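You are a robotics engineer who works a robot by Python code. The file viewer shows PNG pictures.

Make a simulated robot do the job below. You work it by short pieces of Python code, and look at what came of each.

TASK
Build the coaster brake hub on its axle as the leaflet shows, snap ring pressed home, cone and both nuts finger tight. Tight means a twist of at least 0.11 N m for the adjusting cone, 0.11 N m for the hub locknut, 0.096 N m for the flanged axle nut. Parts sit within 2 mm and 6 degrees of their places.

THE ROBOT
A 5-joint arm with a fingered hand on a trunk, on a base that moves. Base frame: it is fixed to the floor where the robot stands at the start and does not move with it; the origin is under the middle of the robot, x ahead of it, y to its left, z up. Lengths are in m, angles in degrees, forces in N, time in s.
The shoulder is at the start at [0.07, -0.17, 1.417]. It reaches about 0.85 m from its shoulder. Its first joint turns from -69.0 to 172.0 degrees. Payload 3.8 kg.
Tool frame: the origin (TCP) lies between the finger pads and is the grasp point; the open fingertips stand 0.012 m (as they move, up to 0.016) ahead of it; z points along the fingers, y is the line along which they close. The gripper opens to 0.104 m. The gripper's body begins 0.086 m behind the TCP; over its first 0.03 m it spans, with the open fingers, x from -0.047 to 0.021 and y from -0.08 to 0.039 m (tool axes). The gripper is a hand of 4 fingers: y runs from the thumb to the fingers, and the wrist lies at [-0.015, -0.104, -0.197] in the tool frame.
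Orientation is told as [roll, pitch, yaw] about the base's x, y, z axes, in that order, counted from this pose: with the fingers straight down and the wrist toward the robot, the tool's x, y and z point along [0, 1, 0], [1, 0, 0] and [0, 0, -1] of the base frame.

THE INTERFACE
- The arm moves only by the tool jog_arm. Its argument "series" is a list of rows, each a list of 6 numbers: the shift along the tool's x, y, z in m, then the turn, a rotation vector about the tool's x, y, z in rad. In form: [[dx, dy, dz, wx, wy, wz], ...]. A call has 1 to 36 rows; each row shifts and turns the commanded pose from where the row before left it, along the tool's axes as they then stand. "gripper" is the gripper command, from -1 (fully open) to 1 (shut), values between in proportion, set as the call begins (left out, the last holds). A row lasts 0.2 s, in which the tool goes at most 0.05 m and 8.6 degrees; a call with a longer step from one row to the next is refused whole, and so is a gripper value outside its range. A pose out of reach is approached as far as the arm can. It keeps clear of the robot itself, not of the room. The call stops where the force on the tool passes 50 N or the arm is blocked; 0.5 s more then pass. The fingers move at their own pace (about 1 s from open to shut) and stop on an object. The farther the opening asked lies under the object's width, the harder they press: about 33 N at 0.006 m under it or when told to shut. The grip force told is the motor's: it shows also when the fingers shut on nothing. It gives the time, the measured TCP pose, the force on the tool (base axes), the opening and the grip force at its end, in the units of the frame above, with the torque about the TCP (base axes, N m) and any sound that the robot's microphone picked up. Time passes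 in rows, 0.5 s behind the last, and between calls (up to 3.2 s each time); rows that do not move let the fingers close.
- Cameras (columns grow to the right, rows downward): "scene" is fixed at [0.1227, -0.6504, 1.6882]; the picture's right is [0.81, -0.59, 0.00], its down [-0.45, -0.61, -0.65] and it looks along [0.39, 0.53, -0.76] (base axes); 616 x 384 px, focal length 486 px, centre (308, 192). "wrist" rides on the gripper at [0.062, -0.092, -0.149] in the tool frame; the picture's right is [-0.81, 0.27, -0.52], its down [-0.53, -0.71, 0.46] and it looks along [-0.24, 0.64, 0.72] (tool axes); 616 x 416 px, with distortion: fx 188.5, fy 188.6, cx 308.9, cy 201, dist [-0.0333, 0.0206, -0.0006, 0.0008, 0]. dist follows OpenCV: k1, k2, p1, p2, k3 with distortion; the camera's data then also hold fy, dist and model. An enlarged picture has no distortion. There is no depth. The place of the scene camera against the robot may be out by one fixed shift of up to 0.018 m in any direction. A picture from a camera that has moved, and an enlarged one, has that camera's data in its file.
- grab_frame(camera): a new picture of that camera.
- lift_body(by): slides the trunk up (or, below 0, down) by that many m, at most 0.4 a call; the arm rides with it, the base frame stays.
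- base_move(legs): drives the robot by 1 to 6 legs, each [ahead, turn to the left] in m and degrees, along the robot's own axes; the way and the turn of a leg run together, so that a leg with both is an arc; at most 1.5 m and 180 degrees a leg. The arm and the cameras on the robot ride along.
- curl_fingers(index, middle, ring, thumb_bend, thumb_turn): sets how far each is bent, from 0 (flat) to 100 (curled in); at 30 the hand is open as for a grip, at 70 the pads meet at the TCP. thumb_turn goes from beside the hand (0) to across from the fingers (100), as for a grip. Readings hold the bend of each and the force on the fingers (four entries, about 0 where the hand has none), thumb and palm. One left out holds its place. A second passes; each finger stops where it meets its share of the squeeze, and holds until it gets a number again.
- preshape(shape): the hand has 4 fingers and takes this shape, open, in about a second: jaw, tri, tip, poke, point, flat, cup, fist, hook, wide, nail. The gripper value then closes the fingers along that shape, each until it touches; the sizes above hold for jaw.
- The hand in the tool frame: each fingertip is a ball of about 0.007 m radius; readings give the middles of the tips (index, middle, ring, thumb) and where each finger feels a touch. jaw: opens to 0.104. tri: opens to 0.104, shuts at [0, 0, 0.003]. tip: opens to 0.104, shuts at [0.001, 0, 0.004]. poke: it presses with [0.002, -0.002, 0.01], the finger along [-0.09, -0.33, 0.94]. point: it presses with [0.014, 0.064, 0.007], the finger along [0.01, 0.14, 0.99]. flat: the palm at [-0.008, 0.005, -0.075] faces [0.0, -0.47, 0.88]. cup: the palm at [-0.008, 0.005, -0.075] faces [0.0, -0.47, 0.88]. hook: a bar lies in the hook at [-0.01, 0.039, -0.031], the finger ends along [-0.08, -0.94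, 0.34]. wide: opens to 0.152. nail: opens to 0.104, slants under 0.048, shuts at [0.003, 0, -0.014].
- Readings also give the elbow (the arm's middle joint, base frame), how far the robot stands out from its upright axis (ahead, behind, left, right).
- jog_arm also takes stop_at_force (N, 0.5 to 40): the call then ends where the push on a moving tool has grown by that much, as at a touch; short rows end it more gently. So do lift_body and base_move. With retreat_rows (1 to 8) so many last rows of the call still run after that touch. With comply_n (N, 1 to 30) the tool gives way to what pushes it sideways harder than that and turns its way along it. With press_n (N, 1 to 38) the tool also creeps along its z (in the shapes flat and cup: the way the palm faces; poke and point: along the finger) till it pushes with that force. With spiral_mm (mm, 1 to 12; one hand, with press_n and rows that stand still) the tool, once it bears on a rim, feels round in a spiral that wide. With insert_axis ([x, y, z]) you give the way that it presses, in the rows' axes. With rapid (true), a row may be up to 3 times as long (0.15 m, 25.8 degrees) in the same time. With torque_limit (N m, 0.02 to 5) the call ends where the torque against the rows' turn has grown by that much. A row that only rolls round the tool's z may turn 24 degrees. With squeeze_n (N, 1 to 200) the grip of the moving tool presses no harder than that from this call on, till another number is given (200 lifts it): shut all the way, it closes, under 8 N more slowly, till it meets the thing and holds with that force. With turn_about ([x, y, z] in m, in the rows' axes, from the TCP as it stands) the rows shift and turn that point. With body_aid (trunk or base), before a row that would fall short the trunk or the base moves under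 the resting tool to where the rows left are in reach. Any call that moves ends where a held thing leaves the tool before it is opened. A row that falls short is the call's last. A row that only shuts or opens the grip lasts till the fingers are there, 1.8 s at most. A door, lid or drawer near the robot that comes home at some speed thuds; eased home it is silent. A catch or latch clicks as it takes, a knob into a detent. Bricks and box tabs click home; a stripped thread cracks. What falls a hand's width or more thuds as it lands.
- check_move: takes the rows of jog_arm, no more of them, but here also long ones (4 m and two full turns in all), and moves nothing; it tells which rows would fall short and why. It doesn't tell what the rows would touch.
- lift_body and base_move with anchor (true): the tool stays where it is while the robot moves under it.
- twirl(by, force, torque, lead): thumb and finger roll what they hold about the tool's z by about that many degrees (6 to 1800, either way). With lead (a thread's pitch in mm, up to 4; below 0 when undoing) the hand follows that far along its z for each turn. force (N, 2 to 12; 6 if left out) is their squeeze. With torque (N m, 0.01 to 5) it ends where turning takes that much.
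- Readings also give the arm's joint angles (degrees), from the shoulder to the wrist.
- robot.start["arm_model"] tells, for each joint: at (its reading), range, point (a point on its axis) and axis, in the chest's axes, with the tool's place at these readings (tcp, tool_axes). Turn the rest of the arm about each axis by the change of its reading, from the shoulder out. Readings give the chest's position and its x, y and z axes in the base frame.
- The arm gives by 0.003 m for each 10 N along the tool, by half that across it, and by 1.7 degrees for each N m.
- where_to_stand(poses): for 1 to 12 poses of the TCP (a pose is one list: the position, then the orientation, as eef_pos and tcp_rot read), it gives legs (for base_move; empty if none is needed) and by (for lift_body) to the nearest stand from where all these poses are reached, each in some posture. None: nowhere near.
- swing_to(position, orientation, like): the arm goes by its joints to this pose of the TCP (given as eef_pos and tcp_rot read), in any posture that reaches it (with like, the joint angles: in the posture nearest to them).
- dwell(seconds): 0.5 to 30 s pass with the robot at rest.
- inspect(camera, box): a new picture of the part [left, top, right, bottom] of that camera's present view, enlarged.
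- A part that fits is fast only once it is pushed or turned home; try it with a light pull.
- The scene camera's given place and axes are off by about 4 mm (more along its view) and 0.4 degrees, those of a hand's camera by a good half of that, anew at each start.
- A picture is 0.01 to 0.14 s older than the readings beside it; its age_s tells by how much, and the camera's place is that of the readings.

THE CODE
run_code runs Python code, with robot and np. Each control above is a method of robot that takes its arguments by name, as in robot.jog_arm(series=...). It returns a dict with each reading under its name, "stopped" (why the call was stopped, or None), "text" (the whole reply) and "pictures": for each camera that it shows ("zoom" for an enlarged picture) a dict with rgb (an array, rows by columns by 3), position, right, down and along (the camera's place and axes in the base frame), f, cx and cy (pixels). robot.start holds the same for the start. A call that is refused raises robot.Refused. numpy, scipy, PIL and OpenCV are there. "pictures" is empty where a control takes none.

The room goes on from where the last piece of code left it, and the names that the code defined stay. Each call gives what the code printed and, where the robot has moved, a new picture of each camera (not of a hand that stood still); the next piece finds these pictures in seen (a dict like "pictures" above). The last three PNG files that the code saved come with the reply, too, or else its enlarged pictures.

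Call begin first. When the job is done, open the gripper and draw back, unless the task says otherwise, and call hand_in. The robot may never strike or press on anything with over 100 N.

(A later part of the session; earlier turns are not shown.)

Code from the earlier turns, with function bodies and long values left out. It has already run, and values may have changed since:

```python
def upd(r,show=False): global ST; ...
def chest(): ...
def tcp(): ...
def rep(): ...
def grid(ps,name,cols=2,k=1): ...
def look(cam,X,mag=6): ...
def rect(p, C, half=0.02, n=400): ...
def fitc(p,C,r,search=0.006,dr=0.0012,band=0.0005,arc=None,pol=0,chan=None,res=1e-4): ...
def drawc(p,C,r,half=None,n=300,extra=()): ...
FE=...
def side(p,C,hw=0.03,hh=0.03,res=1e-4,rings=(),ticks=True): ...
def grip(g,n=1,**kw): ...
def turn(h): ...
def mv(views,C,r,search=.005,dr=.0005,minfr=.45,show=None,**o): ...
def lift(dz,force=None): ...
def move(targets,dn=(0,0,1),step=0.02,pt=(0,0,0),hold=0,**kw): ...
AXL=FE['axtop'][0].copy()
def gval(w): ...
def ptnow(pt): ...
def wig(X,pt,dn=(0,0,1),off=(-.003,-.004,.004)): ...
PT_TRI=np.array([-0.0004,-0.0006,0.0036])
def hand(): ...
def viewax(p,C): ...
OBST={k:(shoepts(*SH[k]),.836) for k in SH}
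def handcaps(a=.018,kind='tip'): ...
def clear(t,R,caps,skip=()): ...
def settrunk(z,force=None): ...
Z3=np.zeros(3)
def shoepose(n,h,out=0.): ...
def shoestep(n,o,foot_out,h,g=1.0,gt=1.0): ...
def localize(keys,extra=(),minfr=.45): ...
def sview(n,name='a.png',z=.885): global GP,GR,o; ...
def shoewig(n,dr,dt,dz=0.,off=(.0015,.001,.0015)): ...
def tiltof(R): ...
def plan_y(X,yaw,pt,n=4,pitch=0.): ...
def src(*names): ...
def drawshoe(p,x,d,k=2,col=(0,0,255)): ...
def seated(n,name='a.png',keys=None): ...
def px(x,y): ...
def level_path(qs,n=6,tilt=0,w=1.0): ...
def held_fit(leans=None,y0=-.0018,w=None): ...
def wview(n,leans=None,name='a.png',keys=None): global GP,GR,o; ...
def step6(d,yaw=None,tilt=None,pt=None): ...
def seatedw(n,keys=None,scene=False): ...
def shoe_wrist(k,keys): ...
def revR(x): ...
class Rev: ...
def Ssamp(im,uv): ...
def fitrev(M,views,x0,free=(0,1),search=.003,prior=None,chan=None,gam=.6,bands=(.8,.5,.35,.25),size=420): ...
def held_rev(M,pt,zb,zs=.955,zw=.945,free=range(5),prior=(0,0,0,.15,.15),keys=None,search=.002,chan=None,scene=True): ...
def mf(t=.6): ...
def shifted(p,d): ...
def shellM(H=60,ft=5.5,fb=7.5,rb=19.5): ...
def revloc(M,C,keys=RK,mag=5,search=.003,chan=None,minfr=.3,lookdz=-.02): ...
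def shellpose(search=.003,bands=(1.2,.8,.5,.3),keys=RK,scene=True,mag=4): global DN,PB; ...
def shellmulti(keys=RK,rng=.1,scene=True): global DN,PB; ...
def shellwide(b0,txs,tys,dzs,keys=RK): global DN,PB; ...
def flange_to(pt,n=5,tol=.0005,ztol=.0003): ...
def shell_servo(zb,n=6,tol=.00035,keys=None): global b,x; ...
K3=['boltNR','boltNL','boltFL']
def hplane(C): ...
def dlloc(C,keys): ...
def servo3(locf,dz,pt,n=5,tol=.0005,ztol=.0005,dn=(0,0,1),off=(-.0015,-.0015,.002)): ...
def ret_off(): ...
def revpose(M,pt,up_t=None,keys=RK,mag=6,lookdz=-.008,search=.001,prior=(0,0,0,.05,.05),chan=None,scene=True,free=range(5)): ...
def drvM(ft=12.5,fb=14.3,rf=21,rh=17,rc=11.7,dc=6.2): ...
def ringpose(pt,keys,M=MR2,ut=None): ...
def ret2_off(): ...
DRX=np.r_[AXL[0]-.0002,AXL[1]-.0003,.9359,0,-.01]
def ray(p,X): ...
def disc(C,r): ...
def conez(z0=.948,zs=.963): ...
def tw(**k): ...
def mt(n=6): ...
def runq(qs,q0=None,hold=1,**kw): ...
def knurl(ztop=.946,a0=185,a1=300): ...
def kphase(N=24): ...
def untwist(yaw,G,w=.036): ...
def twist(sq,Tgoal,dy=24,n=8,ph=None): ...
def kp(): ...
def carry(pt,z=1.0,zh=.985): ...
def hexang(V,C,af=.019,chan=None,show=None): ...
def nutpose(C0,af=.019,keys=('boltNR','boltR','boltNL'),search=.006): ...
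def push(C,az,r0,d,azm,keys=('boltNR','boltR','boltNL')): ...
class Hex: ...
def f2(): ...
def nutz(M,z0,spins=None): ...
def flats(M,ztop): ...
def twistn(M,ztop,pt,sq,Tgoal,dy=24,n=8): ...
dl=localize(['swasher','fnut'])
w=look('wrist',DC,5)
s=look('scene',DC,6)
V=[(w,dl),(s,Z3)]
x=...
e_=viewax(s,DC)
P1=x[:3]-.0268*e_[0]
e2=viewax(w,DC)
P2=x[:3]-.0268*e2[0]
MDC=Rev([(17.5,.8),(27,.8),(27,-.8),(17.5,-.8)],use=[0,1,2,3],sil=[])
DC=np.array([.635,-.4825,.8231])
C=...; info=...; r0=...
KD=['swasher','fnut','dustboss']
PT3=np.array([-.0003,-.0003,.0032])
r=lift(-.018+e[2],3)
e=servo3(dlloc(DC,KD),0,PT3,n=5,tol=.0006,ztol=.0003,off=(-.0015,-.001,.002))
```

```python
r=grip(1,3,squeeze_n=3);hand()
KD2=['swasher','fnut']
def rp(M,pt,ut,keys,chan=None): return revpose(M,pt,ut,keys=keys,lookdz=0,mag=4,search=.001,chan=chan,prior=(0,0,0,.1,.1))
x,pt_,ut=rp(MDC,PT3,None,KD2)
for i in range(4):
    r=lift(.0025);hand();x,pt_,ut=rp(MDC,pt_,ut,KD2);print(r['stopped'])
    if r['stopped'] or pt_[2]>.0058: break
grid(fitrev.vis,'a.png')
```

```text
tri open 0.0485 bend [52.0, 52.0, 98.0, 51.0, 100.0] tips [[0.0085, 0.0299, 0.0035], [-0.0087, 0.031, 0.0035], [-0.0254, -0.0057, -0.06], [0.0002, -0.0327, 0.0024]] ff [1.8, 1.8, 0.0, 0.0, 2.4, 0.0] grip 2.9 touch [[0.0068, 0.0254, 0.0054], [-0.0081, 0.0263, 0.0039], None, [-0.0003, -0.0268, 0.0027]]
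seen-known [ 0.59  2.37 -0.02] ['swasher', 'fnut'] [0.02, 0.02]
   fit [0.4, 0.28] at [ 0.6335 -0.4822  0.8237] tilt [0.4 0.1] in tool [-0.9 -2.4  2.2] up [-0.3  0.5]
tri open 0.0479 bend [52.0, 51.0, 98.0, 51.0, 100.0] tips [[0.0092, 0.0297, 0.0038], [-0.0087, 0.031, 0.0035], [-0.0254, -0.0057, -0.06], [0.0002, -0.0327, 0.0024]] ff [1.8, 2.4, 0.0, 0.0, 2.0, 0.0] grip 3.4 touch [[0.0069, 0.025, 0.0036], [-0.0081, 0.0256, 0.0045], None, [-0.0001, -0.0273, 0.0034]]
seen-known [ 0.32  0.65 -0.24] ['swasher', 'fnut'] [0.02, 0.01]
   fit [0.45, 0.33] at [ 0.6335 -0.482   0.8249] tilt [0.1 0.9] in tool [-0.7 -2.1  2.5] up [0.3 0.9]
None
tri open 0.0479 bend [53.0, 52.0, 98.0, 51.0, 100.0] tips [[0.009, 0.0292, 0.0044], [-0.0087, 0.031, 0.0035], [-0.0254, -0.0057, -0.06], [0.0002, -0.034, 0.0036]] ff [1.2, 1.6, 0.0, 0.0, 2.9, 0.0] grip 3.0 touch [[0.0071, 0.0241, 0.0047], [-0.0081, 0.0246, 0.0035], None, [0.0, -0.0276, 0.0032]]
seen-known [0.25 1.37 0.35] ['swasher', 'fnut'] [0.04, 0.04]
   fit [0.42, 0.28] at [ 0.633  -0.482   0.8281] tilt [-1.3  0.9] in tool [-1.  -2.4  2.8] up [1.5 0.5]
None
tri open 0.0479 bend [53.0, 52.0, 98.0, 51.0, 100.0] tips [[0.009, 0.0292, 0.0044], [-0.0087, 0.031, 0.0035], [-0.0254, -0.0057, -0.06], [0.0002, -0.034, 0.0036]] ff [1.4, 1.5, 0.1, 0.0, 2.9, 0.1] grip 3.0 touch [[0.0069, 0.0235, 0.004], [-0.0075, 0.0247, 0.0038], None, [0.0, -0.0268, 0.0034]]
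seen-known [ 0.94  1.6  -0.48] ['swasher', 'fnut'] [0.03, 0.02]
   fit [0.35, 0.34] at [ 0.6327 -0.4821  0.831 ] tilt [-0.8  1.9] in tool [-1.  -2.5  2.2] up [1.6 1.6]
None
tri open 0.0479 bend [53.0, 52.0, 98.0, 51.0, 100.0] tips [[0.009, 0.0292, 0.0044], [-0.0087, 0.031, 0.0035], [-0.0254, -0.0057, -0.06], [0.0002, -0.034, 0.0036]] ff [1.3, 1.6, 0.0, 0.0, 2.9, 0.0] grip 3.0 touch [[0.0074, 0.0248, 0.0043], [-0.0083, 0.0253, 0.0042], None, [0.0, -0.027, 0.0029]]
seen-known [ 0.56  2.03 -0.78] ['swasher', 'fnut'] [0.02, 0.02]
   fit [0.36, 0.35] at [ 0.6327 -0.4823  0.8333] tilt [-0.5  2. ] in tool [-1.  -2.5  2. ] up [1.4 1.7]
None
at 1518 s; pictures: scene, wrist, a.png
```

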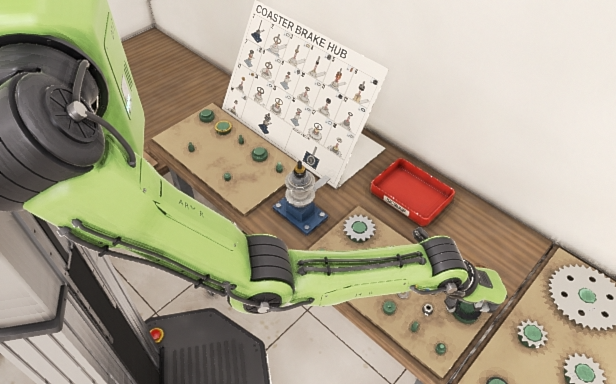

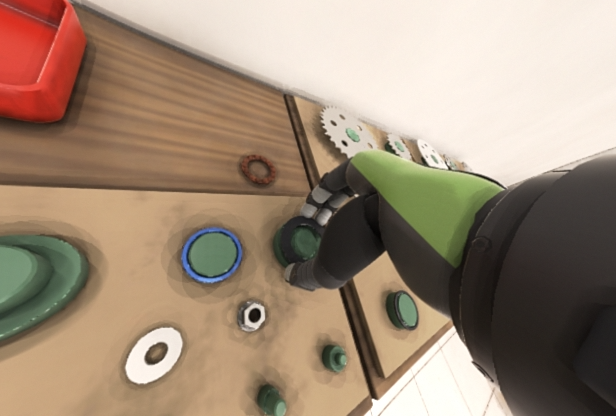

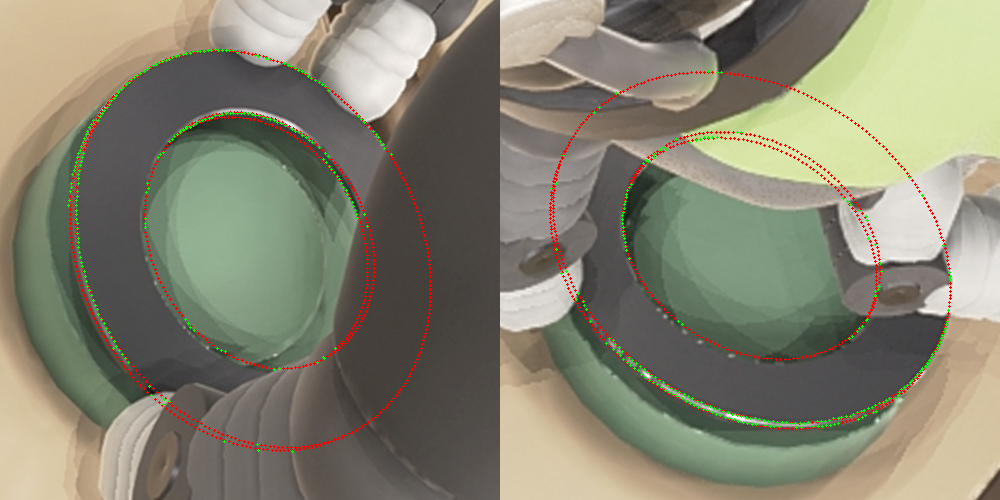

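```python
del FE['dustboss']
PD_=np.array([-.0009,-.0024,.0026])
r=settrunk(1.45);hand();X=ptnow(PD_);r=move([[X[0],X[1],1.0]],pt=PD_);hand()
r=upd(robot.base_move(legs=[[-.14,0]]));print(r['stopped'],r['robot x, y, heading']);hand()
carry(PD_,1.0,.985)
def mk(M,pt,zb,chan=None,mag=4,prior=(0,0,0,.25,.25)):
    st=dict(pt=np.array(pt,float),tl=None)
    def f():
        t,R=tcp();Ct=t+R@st['pt'];dl=localize(K3);V=[(look('wrist',Ct-[0,0,.004],mag),dl),(look('scene',Ct),Z3)]
        up_=R@(st['tl'] if st['tl'] is not None else R.T@[0,0,1.])
        x=fitrev(M,V,np.r_[Ct-dl,-up_[1],up_[0]],free=range(5),search=.0015,prior=prior,chan=chan);f.vis=fitrev.vis;fr=fitrev.fr
        st['pt']=R.T@(x[:3]+dl-t);st['tl']=R.T@revR(x)[:,2];f.x=x;f.V=V;f.dl=dl;b=x[:3]+revR(x)@[0,0,zb]
        print('    fit',fr,'in tool',(st['pt']*1e3).round(1),'tilt',np.degrees(x[3:]).round(1),'z',round(x[2],4),end=' ')
        return (b-DRX[:3])*[1,1,0]
    f.st=st;return f
DRX=np.r_[AXL[0]-.0001,AXL[1]-.0004,.9359,0,-.005]
f=mk(MDC,PD_,-.0008);print(f()*1e3);grid(f.vis,'a.png')
```

```text
tri open 0.0479 bend [53.0, 52.0, 98.0, 51.0, 100.0] tips [[0.009, 0.0292, 0.0044], [-0.0087, 0.031, 0.0035], [-0.0254, -0.0057, -0.06], [0.0002, -0.034, 0.0036]] ff [1.2, 1.7, 0.0, 0.1, 2.8, 0.0] grip 3.3 touch [[0.0072, 0.0252, 0.0045], [-0.0078, 0.0254, 0.0049], None, [0.0003, -0.0265, 0.0029]]
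tri open 0.0479 bend [53.0, 52.0, 98.0, 51.0, 100.0] tips [[0.009, 0.0292, 0.0044], [-0.0087, 0.031, 0.0035], [-0.0254, -0.0057, -0.06], [0.0002, -0.034, 0.0036]] ff [1.3, 1.6, 0.0, 0.1, 2.9, 0.0] grip 3.0 touch [[0.0063, 0.0235, 0.0037], [-0.0072, 0.0245, 0.0043], None, [-0.0002, -0.027, 0.0033]]
None [-0.0029, -0.0037, -25.6]
tri open 0.0479 bend [53.0, 52.0, 98.0, 51.0, 100.0] tips [[0.009, 0.0292, 0.0044], [-0.0087, 0.031, 0.0035], [-0.0254, -0.0057, -0.06], [0.0002, -0.034, 0.0036]] ff [1.2, 1.6, 0.1, 0.1, 2.9, 0.1] grip 3.3 touch [[0.0075, 0.0243, 0.0033], [-0.0082, 0.0256, 0.0038], None, [0.0, -0.0276, 0.0025]]
chest [-0.0041 -0.0011  1.4517] heading 7.2 [-0.0072, -0.0022, 7.3]
t 1527.8 tcp [ 0.5239 -0.089   0.9881] [ 0.1 -0.2  7.1] eef [ 0.5238 -0.0891  0.9872] q [  5.3  -0.1 104.6 -72.7   0.1] F [0.2, 0.1, 0.9] open 0.0478 grip 3.0 
tri open 0.0478 bend [53.0, 52.0, 98.0, 51.0, 100.0] tips [[0.009, 0.0292, 0.0044], [-0.0087, 0.031, 0.0035], [-0.0254, -0.0057, -0.06], [0.0002, -0.034, 0.0036]] ff [1.2, 1.5, 0.0, 0.1, 2.7, 0.1] grip 3.0 touch [[0.0073, 0.024, 0.0037], [-0.0076, 0.0252, 0.005], None, [-0.0003, -0.0271, 0.0041]]
seen-known [1.77 0.49 0.19] ['boltNR', 'boltNL', 'boltFL'] [0.14, 0.09, 0.04]
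    fit [0.41, 0.32] in tool [-1.4 -1.7  3.9] tilt [-1.2 -1. ] z 0.9839 [-0.5777  0.0119  0.    ]
at 1528 s; pictures: scene, wrist, a.png
```

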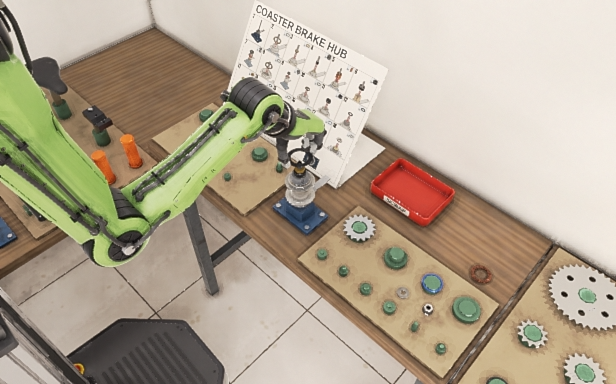

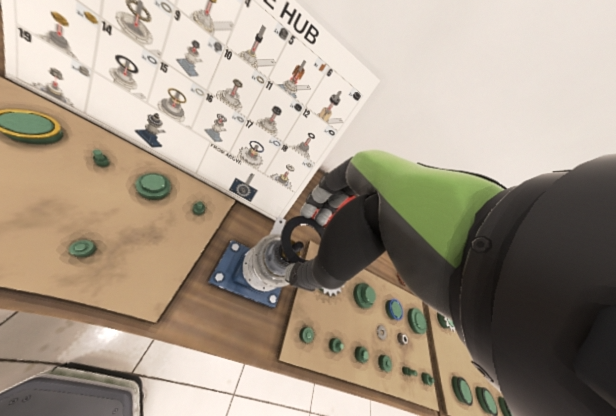

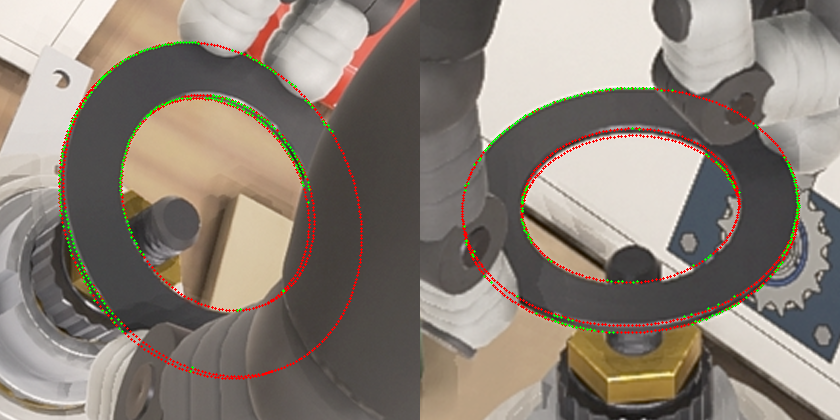

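```python
b=[]
for ri in (17.2,17.5,17.8):
  for ro in (26.7,27,27.3):
    for th in (.7,1.0):
        M=Rev([(ri,th),(ro,th),(ro,-th),(ri,-th)],use=[0,1,2,3],sil=[]);x=fitrev(M,f.V,f.x,free=range(5),search=0,prior=(0,0,0,.1,.1),bands=(.6,.4,.25));b.append((round(sum(fitrev.fr),2),ri,ro,th,x.round(4).tolist()))
b.sort(reverse=True);print(*b[:5],sep='\n')
_,ri,ro,th,_x=b[0];MDC=Rev([(ri,th),(ro,th),(ro,-th),(ri,-th)],use=[0,1,2,3],sil=[])
PD_=f.st['pt'].copy();f=mk(MDC,PD_,-.0008)
r=lift(.9415-x[2],2.5);print(r['stopped']);hand();print(f()*1e3);grid(f.vis+[v[0] for v in f.V],'a.png')
```

```text
(0.96, 17.8, 26.7, 1.0, [0.5209, -0.091, 0.9839, -0.0126, -0.0189])
(0.94, 17.8, 27, 0.7, [0.5206, -0.0912, 0.984, -0.0137, -0.0115])
(0.83, 17.8, 26.7, 0.7, [0.5209, -0.091, 0.9837, 0.0005, -0.0129])
(0.82, 17.5, 26.7, 0.7, [0.5209, -0.091, 0.9836, -0.0013, -0.0255])
(0.81, 17.8, 27, 1.0, [0.5207, -0.0912, 0.9841, -0.0264, -0.0151])
None
tri open 0.0478 bend [53.0, 52.0, 98.0, 51.0, 100.0] tips [[0.009, 0.0292, 0.0044], [-0.0087, 0.031, 0.0035], [-0.0254, -0.0057, -0.06], [0.0002, -0.034, 0.0036]] ff [1.1, 1.6, 0.0, 0.0, 2.7, 0.0] grip 2.9 touch [[0.0067, 0.024, 0.0033], [-0.0081, 0.0251, 0.0046], None, [-0.0008, -0.0267, 0.0041]]
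seen-known [-0.29 -0.12 -1.12] ['boltNR', 'boltNL', 'boltFL'] [0.08, 0.1, 0.09]
    fit [0.4, 0.42] in tool [-1.3 -1.6  4.1] tilt [-0.3 -0.8] z 0.9417 [-0.2055 -0.0073  0.    ]
at 1531 s; pictures: scene, wrist, a.png
```

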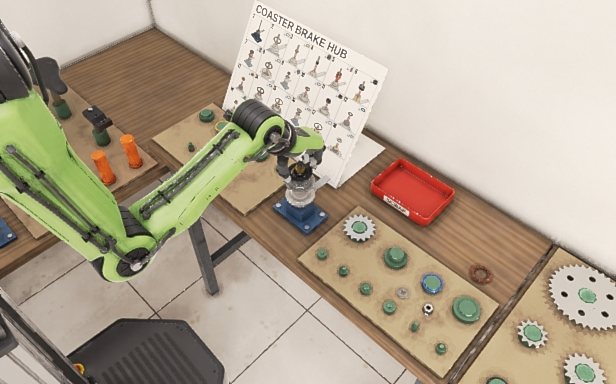

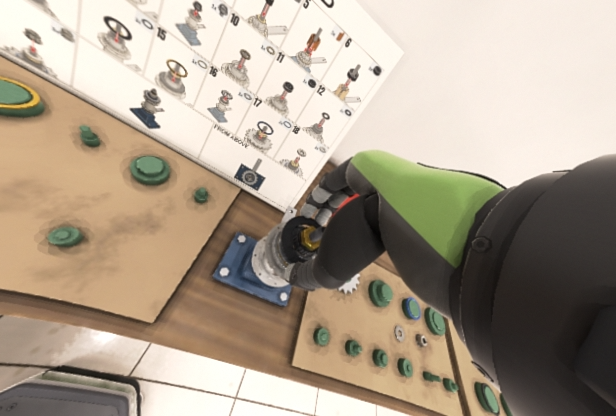

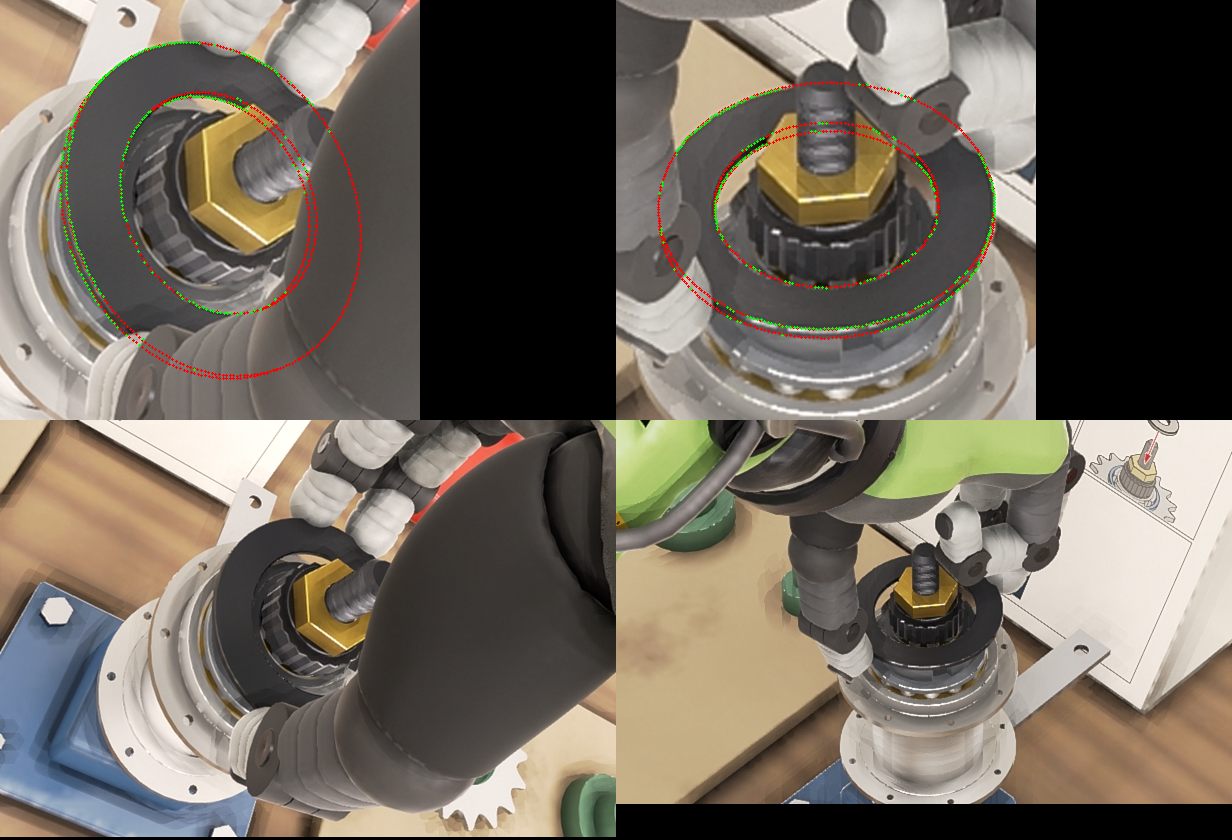

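```python
r=lift(-.009,2.5);print(r['stopped']);hand();print(f()*1e3)
if not r['stopped'] and np.abs(f.x[3:]).max()<.06:
    r=lift(.9255-f.x[2],2.5);print(r['stopped']);hand();print(f()*1e3)
grid(f.vis+[v[0] for v in f.V],'a.png')
```

```text
None
tri open 0.0478 bend [53.0, 52.0, 98.0, 51.0, 100.0] tips [[0.009, 0.0292, 0.0044], [-0.0087, 0.031, 0.0035], [-0.0254, -0.0057, -0.06], [0.0002, -0.034, 0.0036]] ff [1.2, 1.6, 0.0, 0.0, 2.7, 0.0] grip 2.8 touch [[0.0075, 0.0243, 0.0046], [-0.0081, 0.0251, 0.0038], None, [0.0, -0.0268, 0.004]]
seen-known [ 0.87  2.14 -0.47] ['boltNR', 'boltNL', 'boltFL'] [0.16, 0.14, 0.04]
    fit [0.35, 0.42] in tool [-1.3 -1.5  4.3] tilt [-0.6 -0.9] z 0.9322 [-0.3473  0.0273 -0.    ]
None
tri open 0.0478 bend [53.0, 52.0, 98.0, 51.0, 100.0] tips [[0.009, 0.0292, 0.0044], [-0.0087, 0.031, 0.0035], [-0.0254, -0.0057, -0.06], [0.0002, -0.034, 0.0036]] ff [1.3, 1.6, 0.0, 0.1, 2.7, 0.0] grip 3.1 touch [[0.0066, 0.0238, 0.0039], [-0.0081, 0.0246, 0.004], None, [-0.0004, -0.0267, 0.0045]]
seen-known [ 0.06 -0.58  0.36] ['boltNR', 'boltNL', 'boltFL'] [0.19, 0.14, 0.11]
    fit [0.33, 0.35] in tool [-1.5 -1.6  4.5] tilt [-0.3 -0.9] z 0.9251 [-0.2455  0.0456 -0.    ]
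at 1533 s; pictures: scene, wrist, a.png
```

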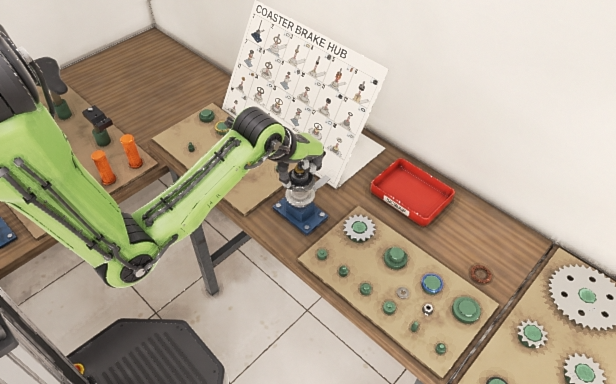

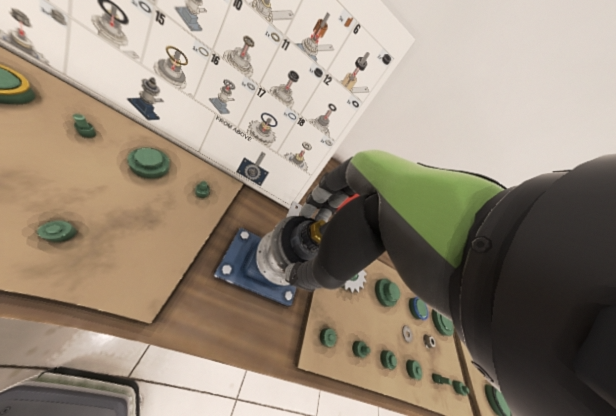

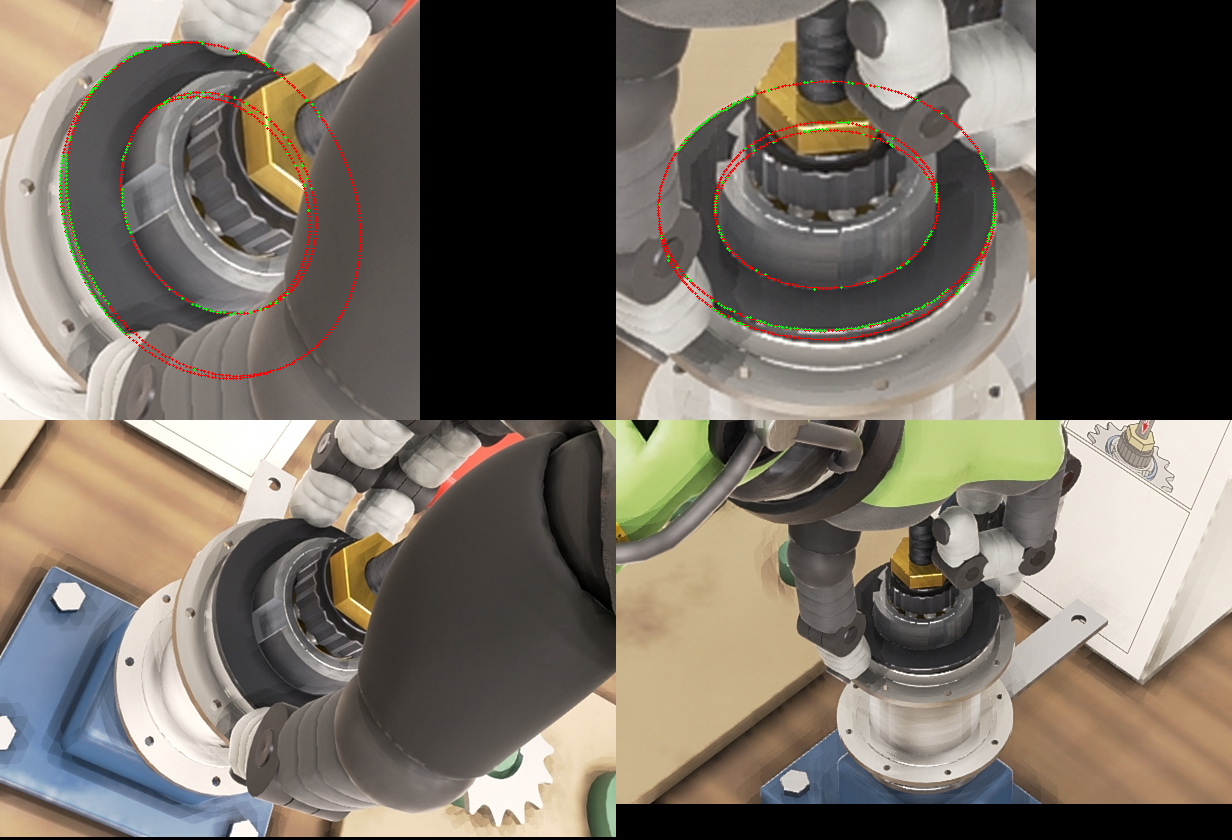

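```python
r=lift(-.0008,2.5);r=grip(gval(.062),2);hand()
r=lift(.08,3);print(r['stopped'])
def seat(M,z,chan=None,mag=5,free=range(5)):
    dl=localize(K3);C=np.r_[DRX[:2],z];V=[(look('wrist',C,mag),dl),(look('scene',C),Z3)]
    x=fitrev(M,V,np.r_[C,0,0],free=free,search=.001,prior=(0,0,0,.1,.1),chan=chan);print(fitrev.fr,((x[:2]-AXL[:2])*1e3).round(2),round(x[2],4),np.degrees(x[3:]).round(1))
    grid([V[0][0],V[1][0]]+fitrev.vis,'a.png');seat.V=V;return x
x=seat(MDC,.9245)
```

```text
tri open 0.0638 bend [46.0, 46.0, 95.0, 45.0, 100.0] tips [[0.0086, 0.0388, 0.0035], [-0.0084, 0.0375, 0.0037], [-0.0244, -0.0069, -0.0552], [0.0003, -0.0396, 0.0038]] ff [0.0, 0.0, 0.1, 0.0, 0.0, 0.0] grip 0.0 touch None
None
seen-known [-0.03  0.09 -1.53] ['boltNR', 'boltNL', 'boltFL'] [0.17, 0.15, 0.07]
[0.45, 0.4] [-0.6  -0.28] 0.9247 [-0.3 -0.8]
at 1541 s; pictures: scene, wrist, a.png
```

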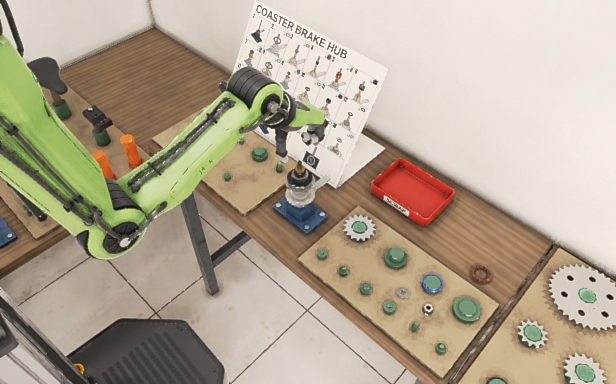

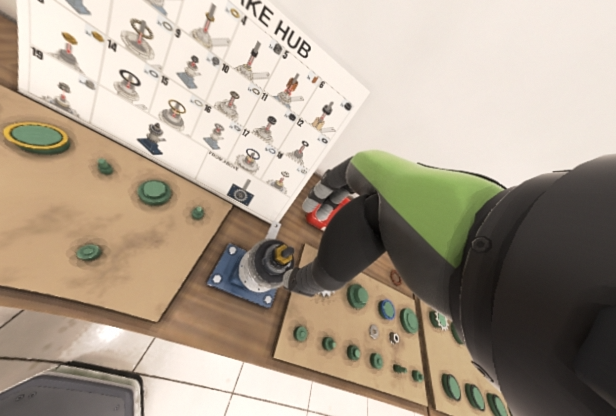

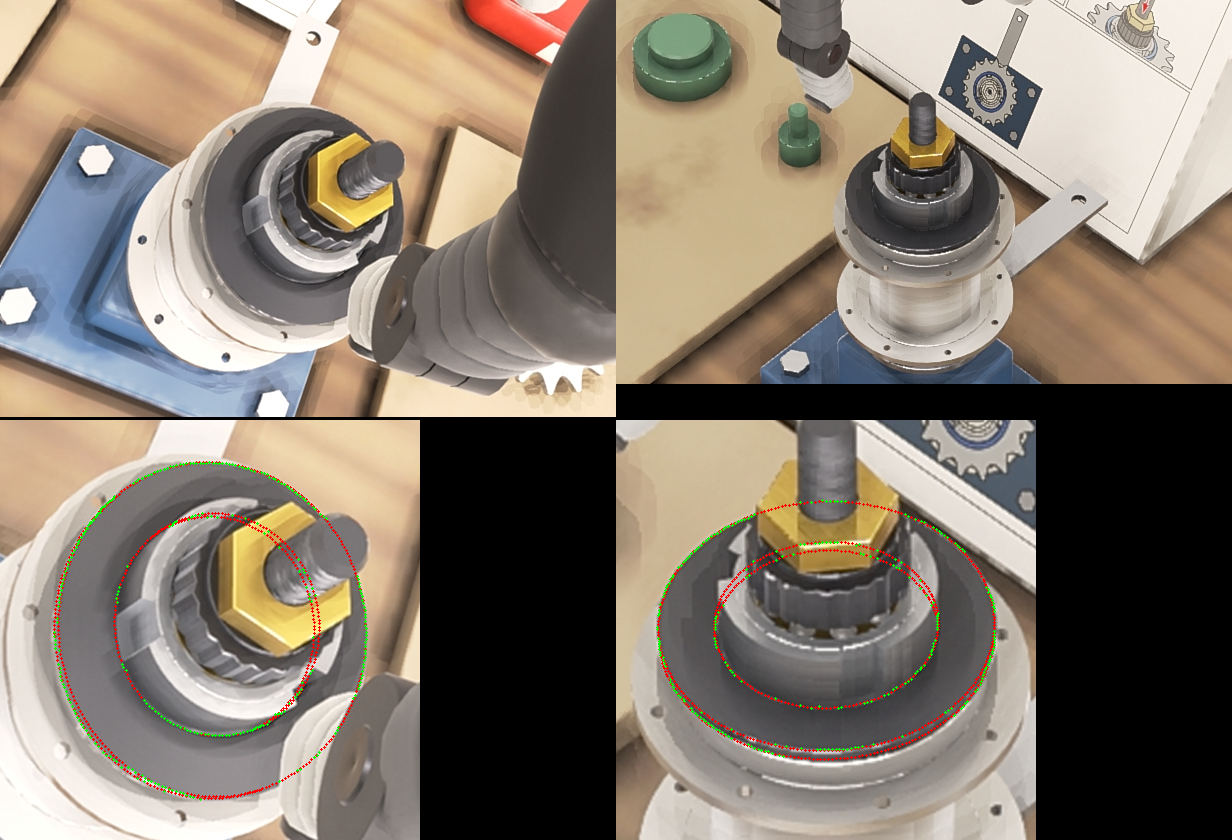

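```python
SPC=np.array([.5165,.2485,.8235])
grip(gval(.053),2,squeeze_n=3);turn(hplane(SPC))
X=SPC-.025*np.r_[np.cos(np.radians(41)),np.sin(np.radians(41)),0]
move([np.r_[X[:2],1.0]],pt=PT_TRI);settrunk(1.38,5);move([np.r_[X[:2],.89]],pt=PT_TRI,hold=1);rep()
dl=localize(['ret1','ret2','spring'])
w=look('wrist',SPC,5);s=look('scene',SPC,6)
grid([side(shifted(w,dl),SPC,.03,.03,1e-4),side(s,SPC,.03,.03,1e-4),rect(shifted(w,dl),SPC,.03,600),rect(s,SPC,.03,600)],'a.png')
```

```text
chest [-0.0035 -0.0007  1.4722] heading 41.87 [-0.008, -0.0045, 42.0]
t 1551.2 tcp [0.4982 0.2325 0.8916] [-0.   0.1 40.7] eef [0.4994 0.2336 0.8911] q [  7.5   0.8  96.4 -67.    1.3] F [0.9, 0.2, 0.0] open 0.053 grip 0.1 
seen-known [ 2.41 -0.98 -3.13] ['ret1', 'ret2', 'spring'] [1.44, 2.34, 2.97]
at 1551 s; pictures: scene, wrist, a.png
```

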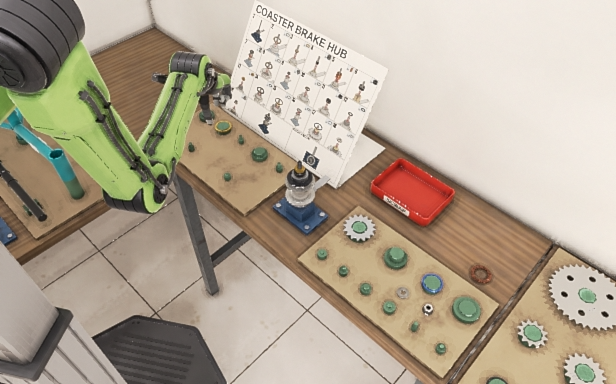

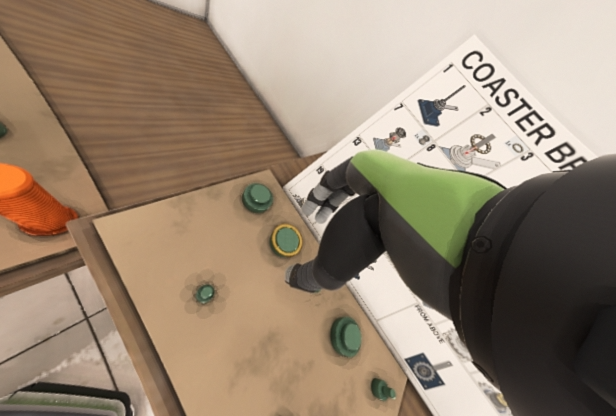

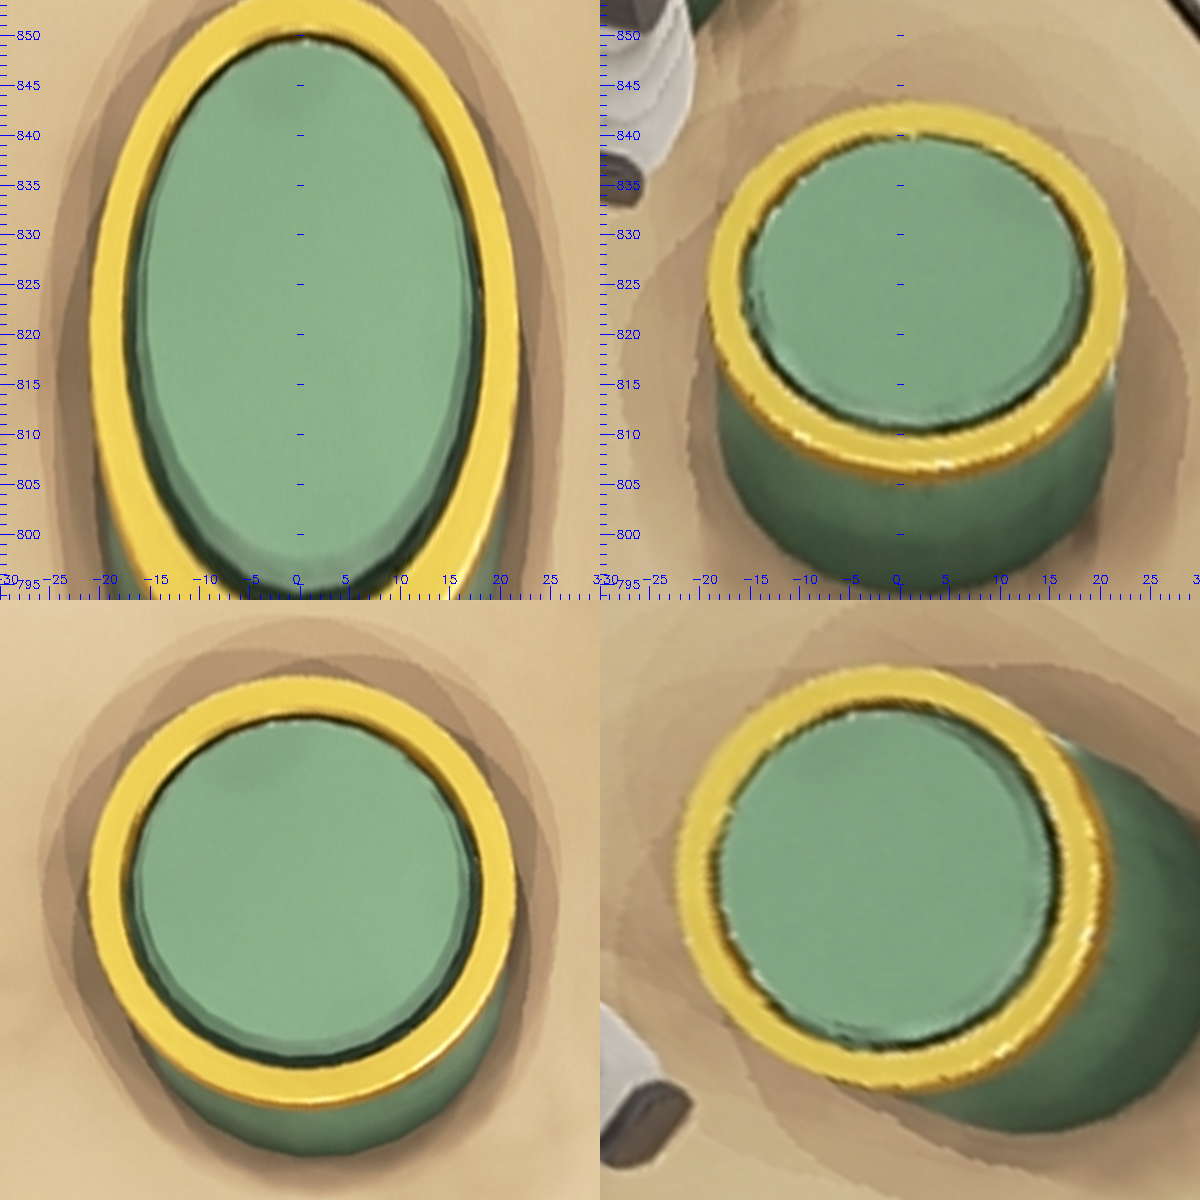

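```python
localize.last=np.zeros(3);dl=localize(['ret1','ret2']);dl=localize(['ret1','ret2'])
ims=[]
for k in ('ret1','ret2'):
    C,r0,o_=FE[k]
    for p in (shifted(look('wrist',C),dl),look('scene',C)):
        c,rr,e,fr=fitc(p,C,r0,search=.004,dr=.0005,**o_);print(k,((c-C)*1e3).round(1),round(rr*1e3,2),round(fr,2));ims.append(drawc(p,c,rr,n=250))
MSP=Rev([(17.7,.8),(21,.8),(21,-.8),(17.7,-.8)],use=[0,1,2,3],sil=[])
V=[(w,dl),(s,Z3)]
for vv in (V[:1],V[1:]):
    x=fitrev(MSP,vv,np.r_[.5175,.2495,.8231,0,0],free=(0,1),search=.003,chan=(1,0,-1));print(fitrev.fr,x[:3].round(4))
x=fitrev(MSP,V,x,free=(0,1,2),search=.002,chan=(1,0,-1));print(fitrev.fr,x[:3].round(4))
grid(ims,'b.png',4);grid(fitrev.vis,'a.png')
```

```text
seen-known [-0.32 -1.92 -0.81] ['ret1', 'ret2'] [0.14, 0.13]
seen-known [-0.32 -1.93 -0.83] ['ret1', 'ret2'] [0.14, 0.14]
ret1 [-0.2 -0.1  0. ] 13.55 0.96
ret1 [-0.4  0.1  0. ] 13.25 0.47
ret2 [ 0.2 -0.   0. ] 13.55 0.98
ret2 [ 0.  -0.1  0. ] 13.56 0.82
[0.57] [0.5187 0.249  0.8231]
[0.36] [0.5185 0.2494 0.8231]
[0.52, 0.36] [0.5184 0.2489 0.8235]
at 1551 s; pictures: b.png, a.png
```

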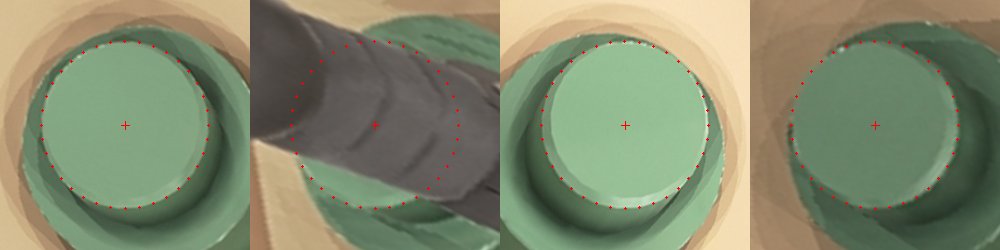

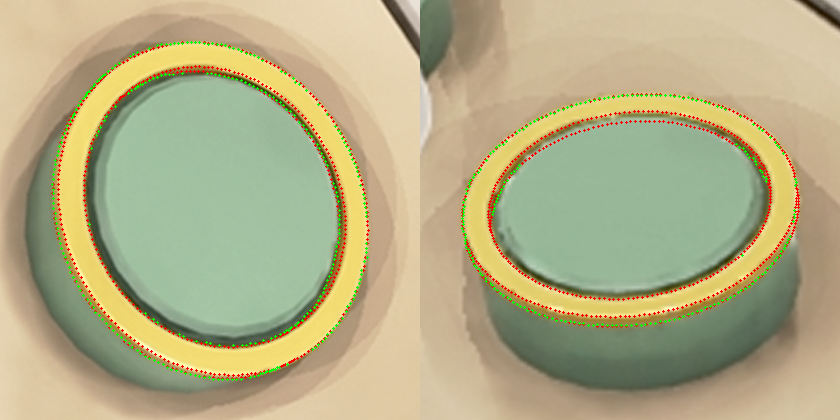

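```python
SPC=np.array([.5186,.2491,.8232]);KS=['ret1','ret2']
t,R=tcp();print(clear(SPC-R@PT3,R,handcaps(.033,'tri'),skip=[k for k in OBST]))
PT3=np.array([-.0003,-.0003,.0034])
wig(SPC+dl+[0,0,.02],PT3)
loc=revloc(MSP,SPC,KS,mag=5,search=.002,chan=(1,0,-1),minfr=.2,lookdz=0)
e=servo3(loc,.018,PT3,n=3,tol=.0006,ztol=.001)
r=lift(-.018+e[2],3);print(r['stopped'])
e=servo3(loc,0,PT3,n=5,tol=.0006,ztol=.0003,off=(-.0015,-.001,.002));hand()
grid([look('wrist',SPC,3),look('scene',SPC,6)],'a.png')
```

```text
[(np.float64(4.1), 'board'), (np.float64(18.2), 'leaflet')]
seen-known [-0.13 -1.57 -0.56] ['ret1', 'ret2'] [0.08, 0.09]
   fit [0.63] moved [ 0.04 -0.15]    err [ 0.67  0.44 -1.96]
seen-known [ 0.2  -1.61 -0.01] ['ret1', 'ret2'] [0.07, 0.08]
   fit [0.62] moved [ 0.06 -0.09]    err [-0.26 -0.62  0.17]
seen-known [-0.61 -1.17 -0.67] ['ret1', 'ret2'] [0.07, 0.06]
   fit [0.63] moved [ 0.06 -0.08]    err [ 0.24  0.56 -2.03]
seen-known [-0.23 -1.64 -0.59] ['ret1', 'ret2'] [0.02, 0.03]
   fit [0.63] moved [ 0.08 -0.12]    err [0.75 0.14 0.48]
None
seen-known [-0.04 -1.36 -0.27] ['ret1', 'ret2'] [0.04, 0.03]
   fit [0.54] moved [ 0.07 -0.2 ]    err [ 0.26  0.02 -0.39]
seen-known [ 0.08 -1.61 -0.72] ['ret1', 'ret2'] [0.06, 0.06]
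   fit [0.52] moved [ 0.04 -0.19]    err [ 0.22 -0.02  0.24]
tri open 0.053 bend [49.0, 49.0, 95.0, 50.0, 100.0] tips [[0.0092, 0.0337, 0.0038], [-0.0083, 0.0333, 0.0036], [-0.0244, -0.0069, -0.0552], [0.0005, -0.0341, 0.0023]] ff [0.1, 0.0, 0.1, 0.0, 0.1, 0.0] grip 0.0 touch None
at 1557 s; pictures: scene, wrist, a.png
```

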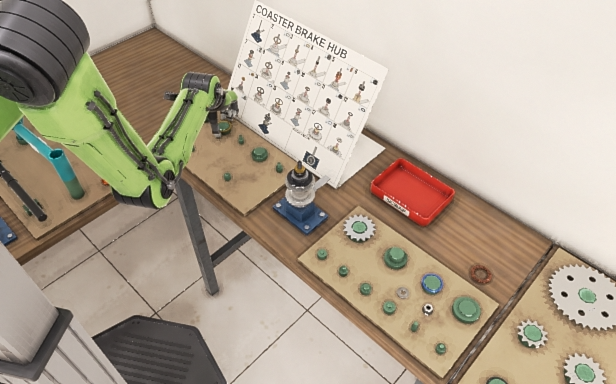

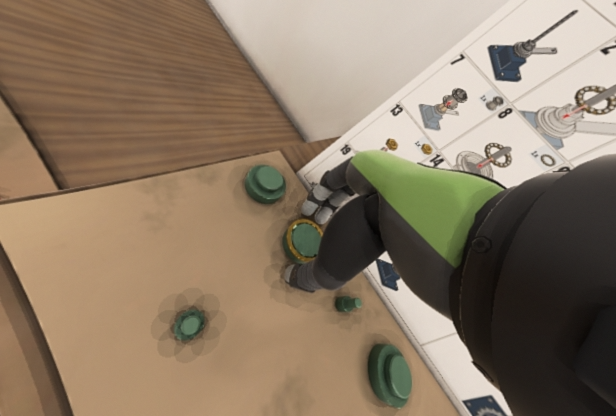

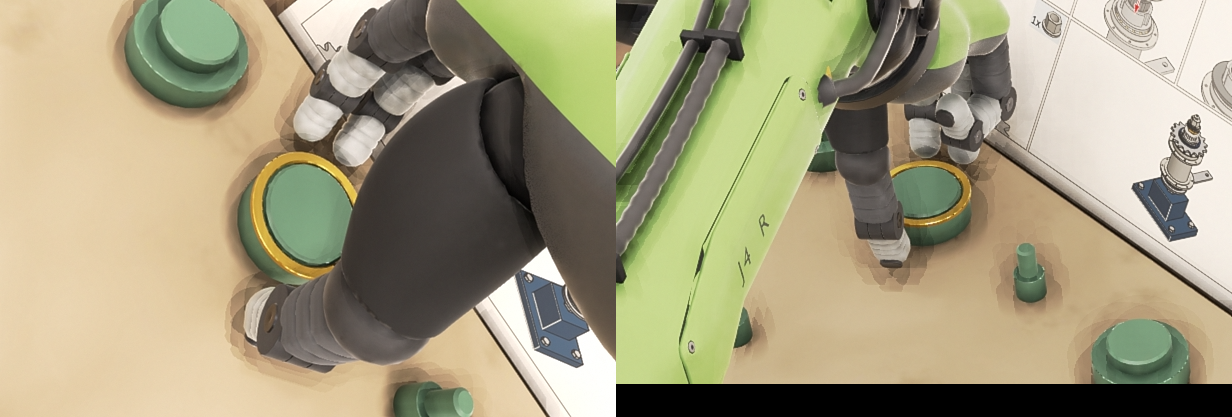

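```python
r=grip(1,3,squeeze_n=3);hand()
x,pt_,ut=rp(MSP,PT3+[0,-.001,0],None,KS,(1,0,-1))
for i in range(4):
    r=lift(.0025);hand();x,pt_,ut=rp(MSP,pt_,ut,KS,(1,0,-1));print(r['stopped'])
    if r['stopped'] or pt_[2]>.0058: break
grid(fitrev.vis,'a.png')
```

```text
tri open 0.0359 bend [57.0, 56.0, 98.0, 56.0, 100.0] tips [[0.0096, 0.0245, 0.0036], [-0.0094, 0.0252, 0.0043], [-0.0259, -0.0082, -0.0599], [0.0, -0.0271, 0.0025]] ff [1.7, 2.5, 0.1, 0.0, 3.1, 0.0] grip 2.6 touch [[0.0071, 0.0196, 0.0052], [-0.008, 0.0204, 0.004], None, [-0.0007, -0.0212, 0.0034]]
seen-known [-0.21 -1.94 -0.88] ['ret1', 'ret2'] [0.03, 0.04]
   fit [0.31, 0.24] at [0.5177 0.2479 0.8242] tilt [-0.8  2.1] in tool [-0.8 -1.9  2.3] up [-0.8  2.2]
tri open 0.0359 bend [57.0, 56.0, 98.0, 55.0, 100.0] tips [[0.0096, 0.0245, 0.0036], [-0.0094, 0.0252, 0.0043], [-0.0249, -0.0057, -0.06], [0.0, -0.0271, 0.0025]] ff [1.4, 2.1, 0.0, 0.0, 3.1, 0.0] grip 3.0 touch [[0.0055, 0.0189, 0.0039], [-0.0077, 0.0196, 0.0038], None, [-0.0009, -0.0215, 0.0032]]
seen-known [-0.24 -1.88 -0.62] ['ret1', 'ret2'] [0.05, 0.05]
   fit [0.31, 0.27] at [0.5176 0.2477 0.8261] tilt [-0.5  1. ] in tool [-0.8 -2.1  2.2] up [-0.3  1.2]
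None
tri open 0.0359 bend [57.0, 56.0, 98.0, 55.0, 100.0] tips [[0.0096, 0.0245, 0.0036], [-0.0094, 0.0252, 0.0043], [-0.0249, -0.0057, -0.06], [0.0, -0.0271, 0.0025]] ff [1.3, 2.2, 0.0, 0.0, 3.2, 0.0] grip 3.2 touch [[0.0061, 0.0189, 0.0046], [-0.0081, 0.0194, 0.0047], None, [-0.0005, -0.0205, 0.003]]
seen-known [ 0.63 -1.03 -0.08] ['ret1', 'ret2'] [0.08, 0.07]
   fit [0.3, 0.24] at [0.5173 0.2472 0.8292] tilt [-0.7  2.7] in tool [-0.8 -2.6  2.4] up [-1.3  2.5]
None
tri open 0.0359 bend [57.0, 56.0, 98.0, 55.0, 100.0] tips [[0.0096, 0.0245, 0.0036], [-0.0094, 0.0252, 0.0043], [-0.0249, -0.0057, -0.06], [0.0, -0.0271, 0.0025]] ff [1.3, 2.2, 0.0, 0.0, 3.4, 0.0] grip 2.7 touch [[0.0055, 0.0186, 0.0038], [-0.0075, 0.02, 0.0043], None, [-0.0011, -0.0203, 0.0032]]
seen-known [ 0.6  -0.81  0.09] ['ret1', 'ret2'] [0.04, 0.04]
   fit [0.28, 0.26] at [0.5174 0.2473 0.8315] tilt [-0.4  2.8] in tool [-0.7 -2.5  2.4] up [-1.5  2.5]
None
tri open 0.0359 bend [57.0, 56.0, 98.0, 55.0, 100.0] tips [[0.0096, 0.0245, 0.0036], [-0.0094, 0.0252, 0.0043], [-0.0249, -0.0057, -0.06], [0.0, -0.0271, 0.0025]] ff [1.3, 2.2, 0.0, 0.1, 3.3, 0.0] grip 2.8 touch [[0.0064, 0.0187, 0.0044], [-0.0085, 0.0198, 0.0038], None, [-0.0008, -0.0205, 0.0029]]
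seen-known [ 0.31 -0.36 -0.47] ['ret1', 'ret2'] [0.04, 0.04]
   fit [0.29, 0.25] at [0.5176 0.2473 0.8338] tilt [-0.7  2.6] in tool [-0.7 -2.3  2.6] up [-1.3  2.5]
None
at 1561 s; pictures: scene, wrist, a.png
```

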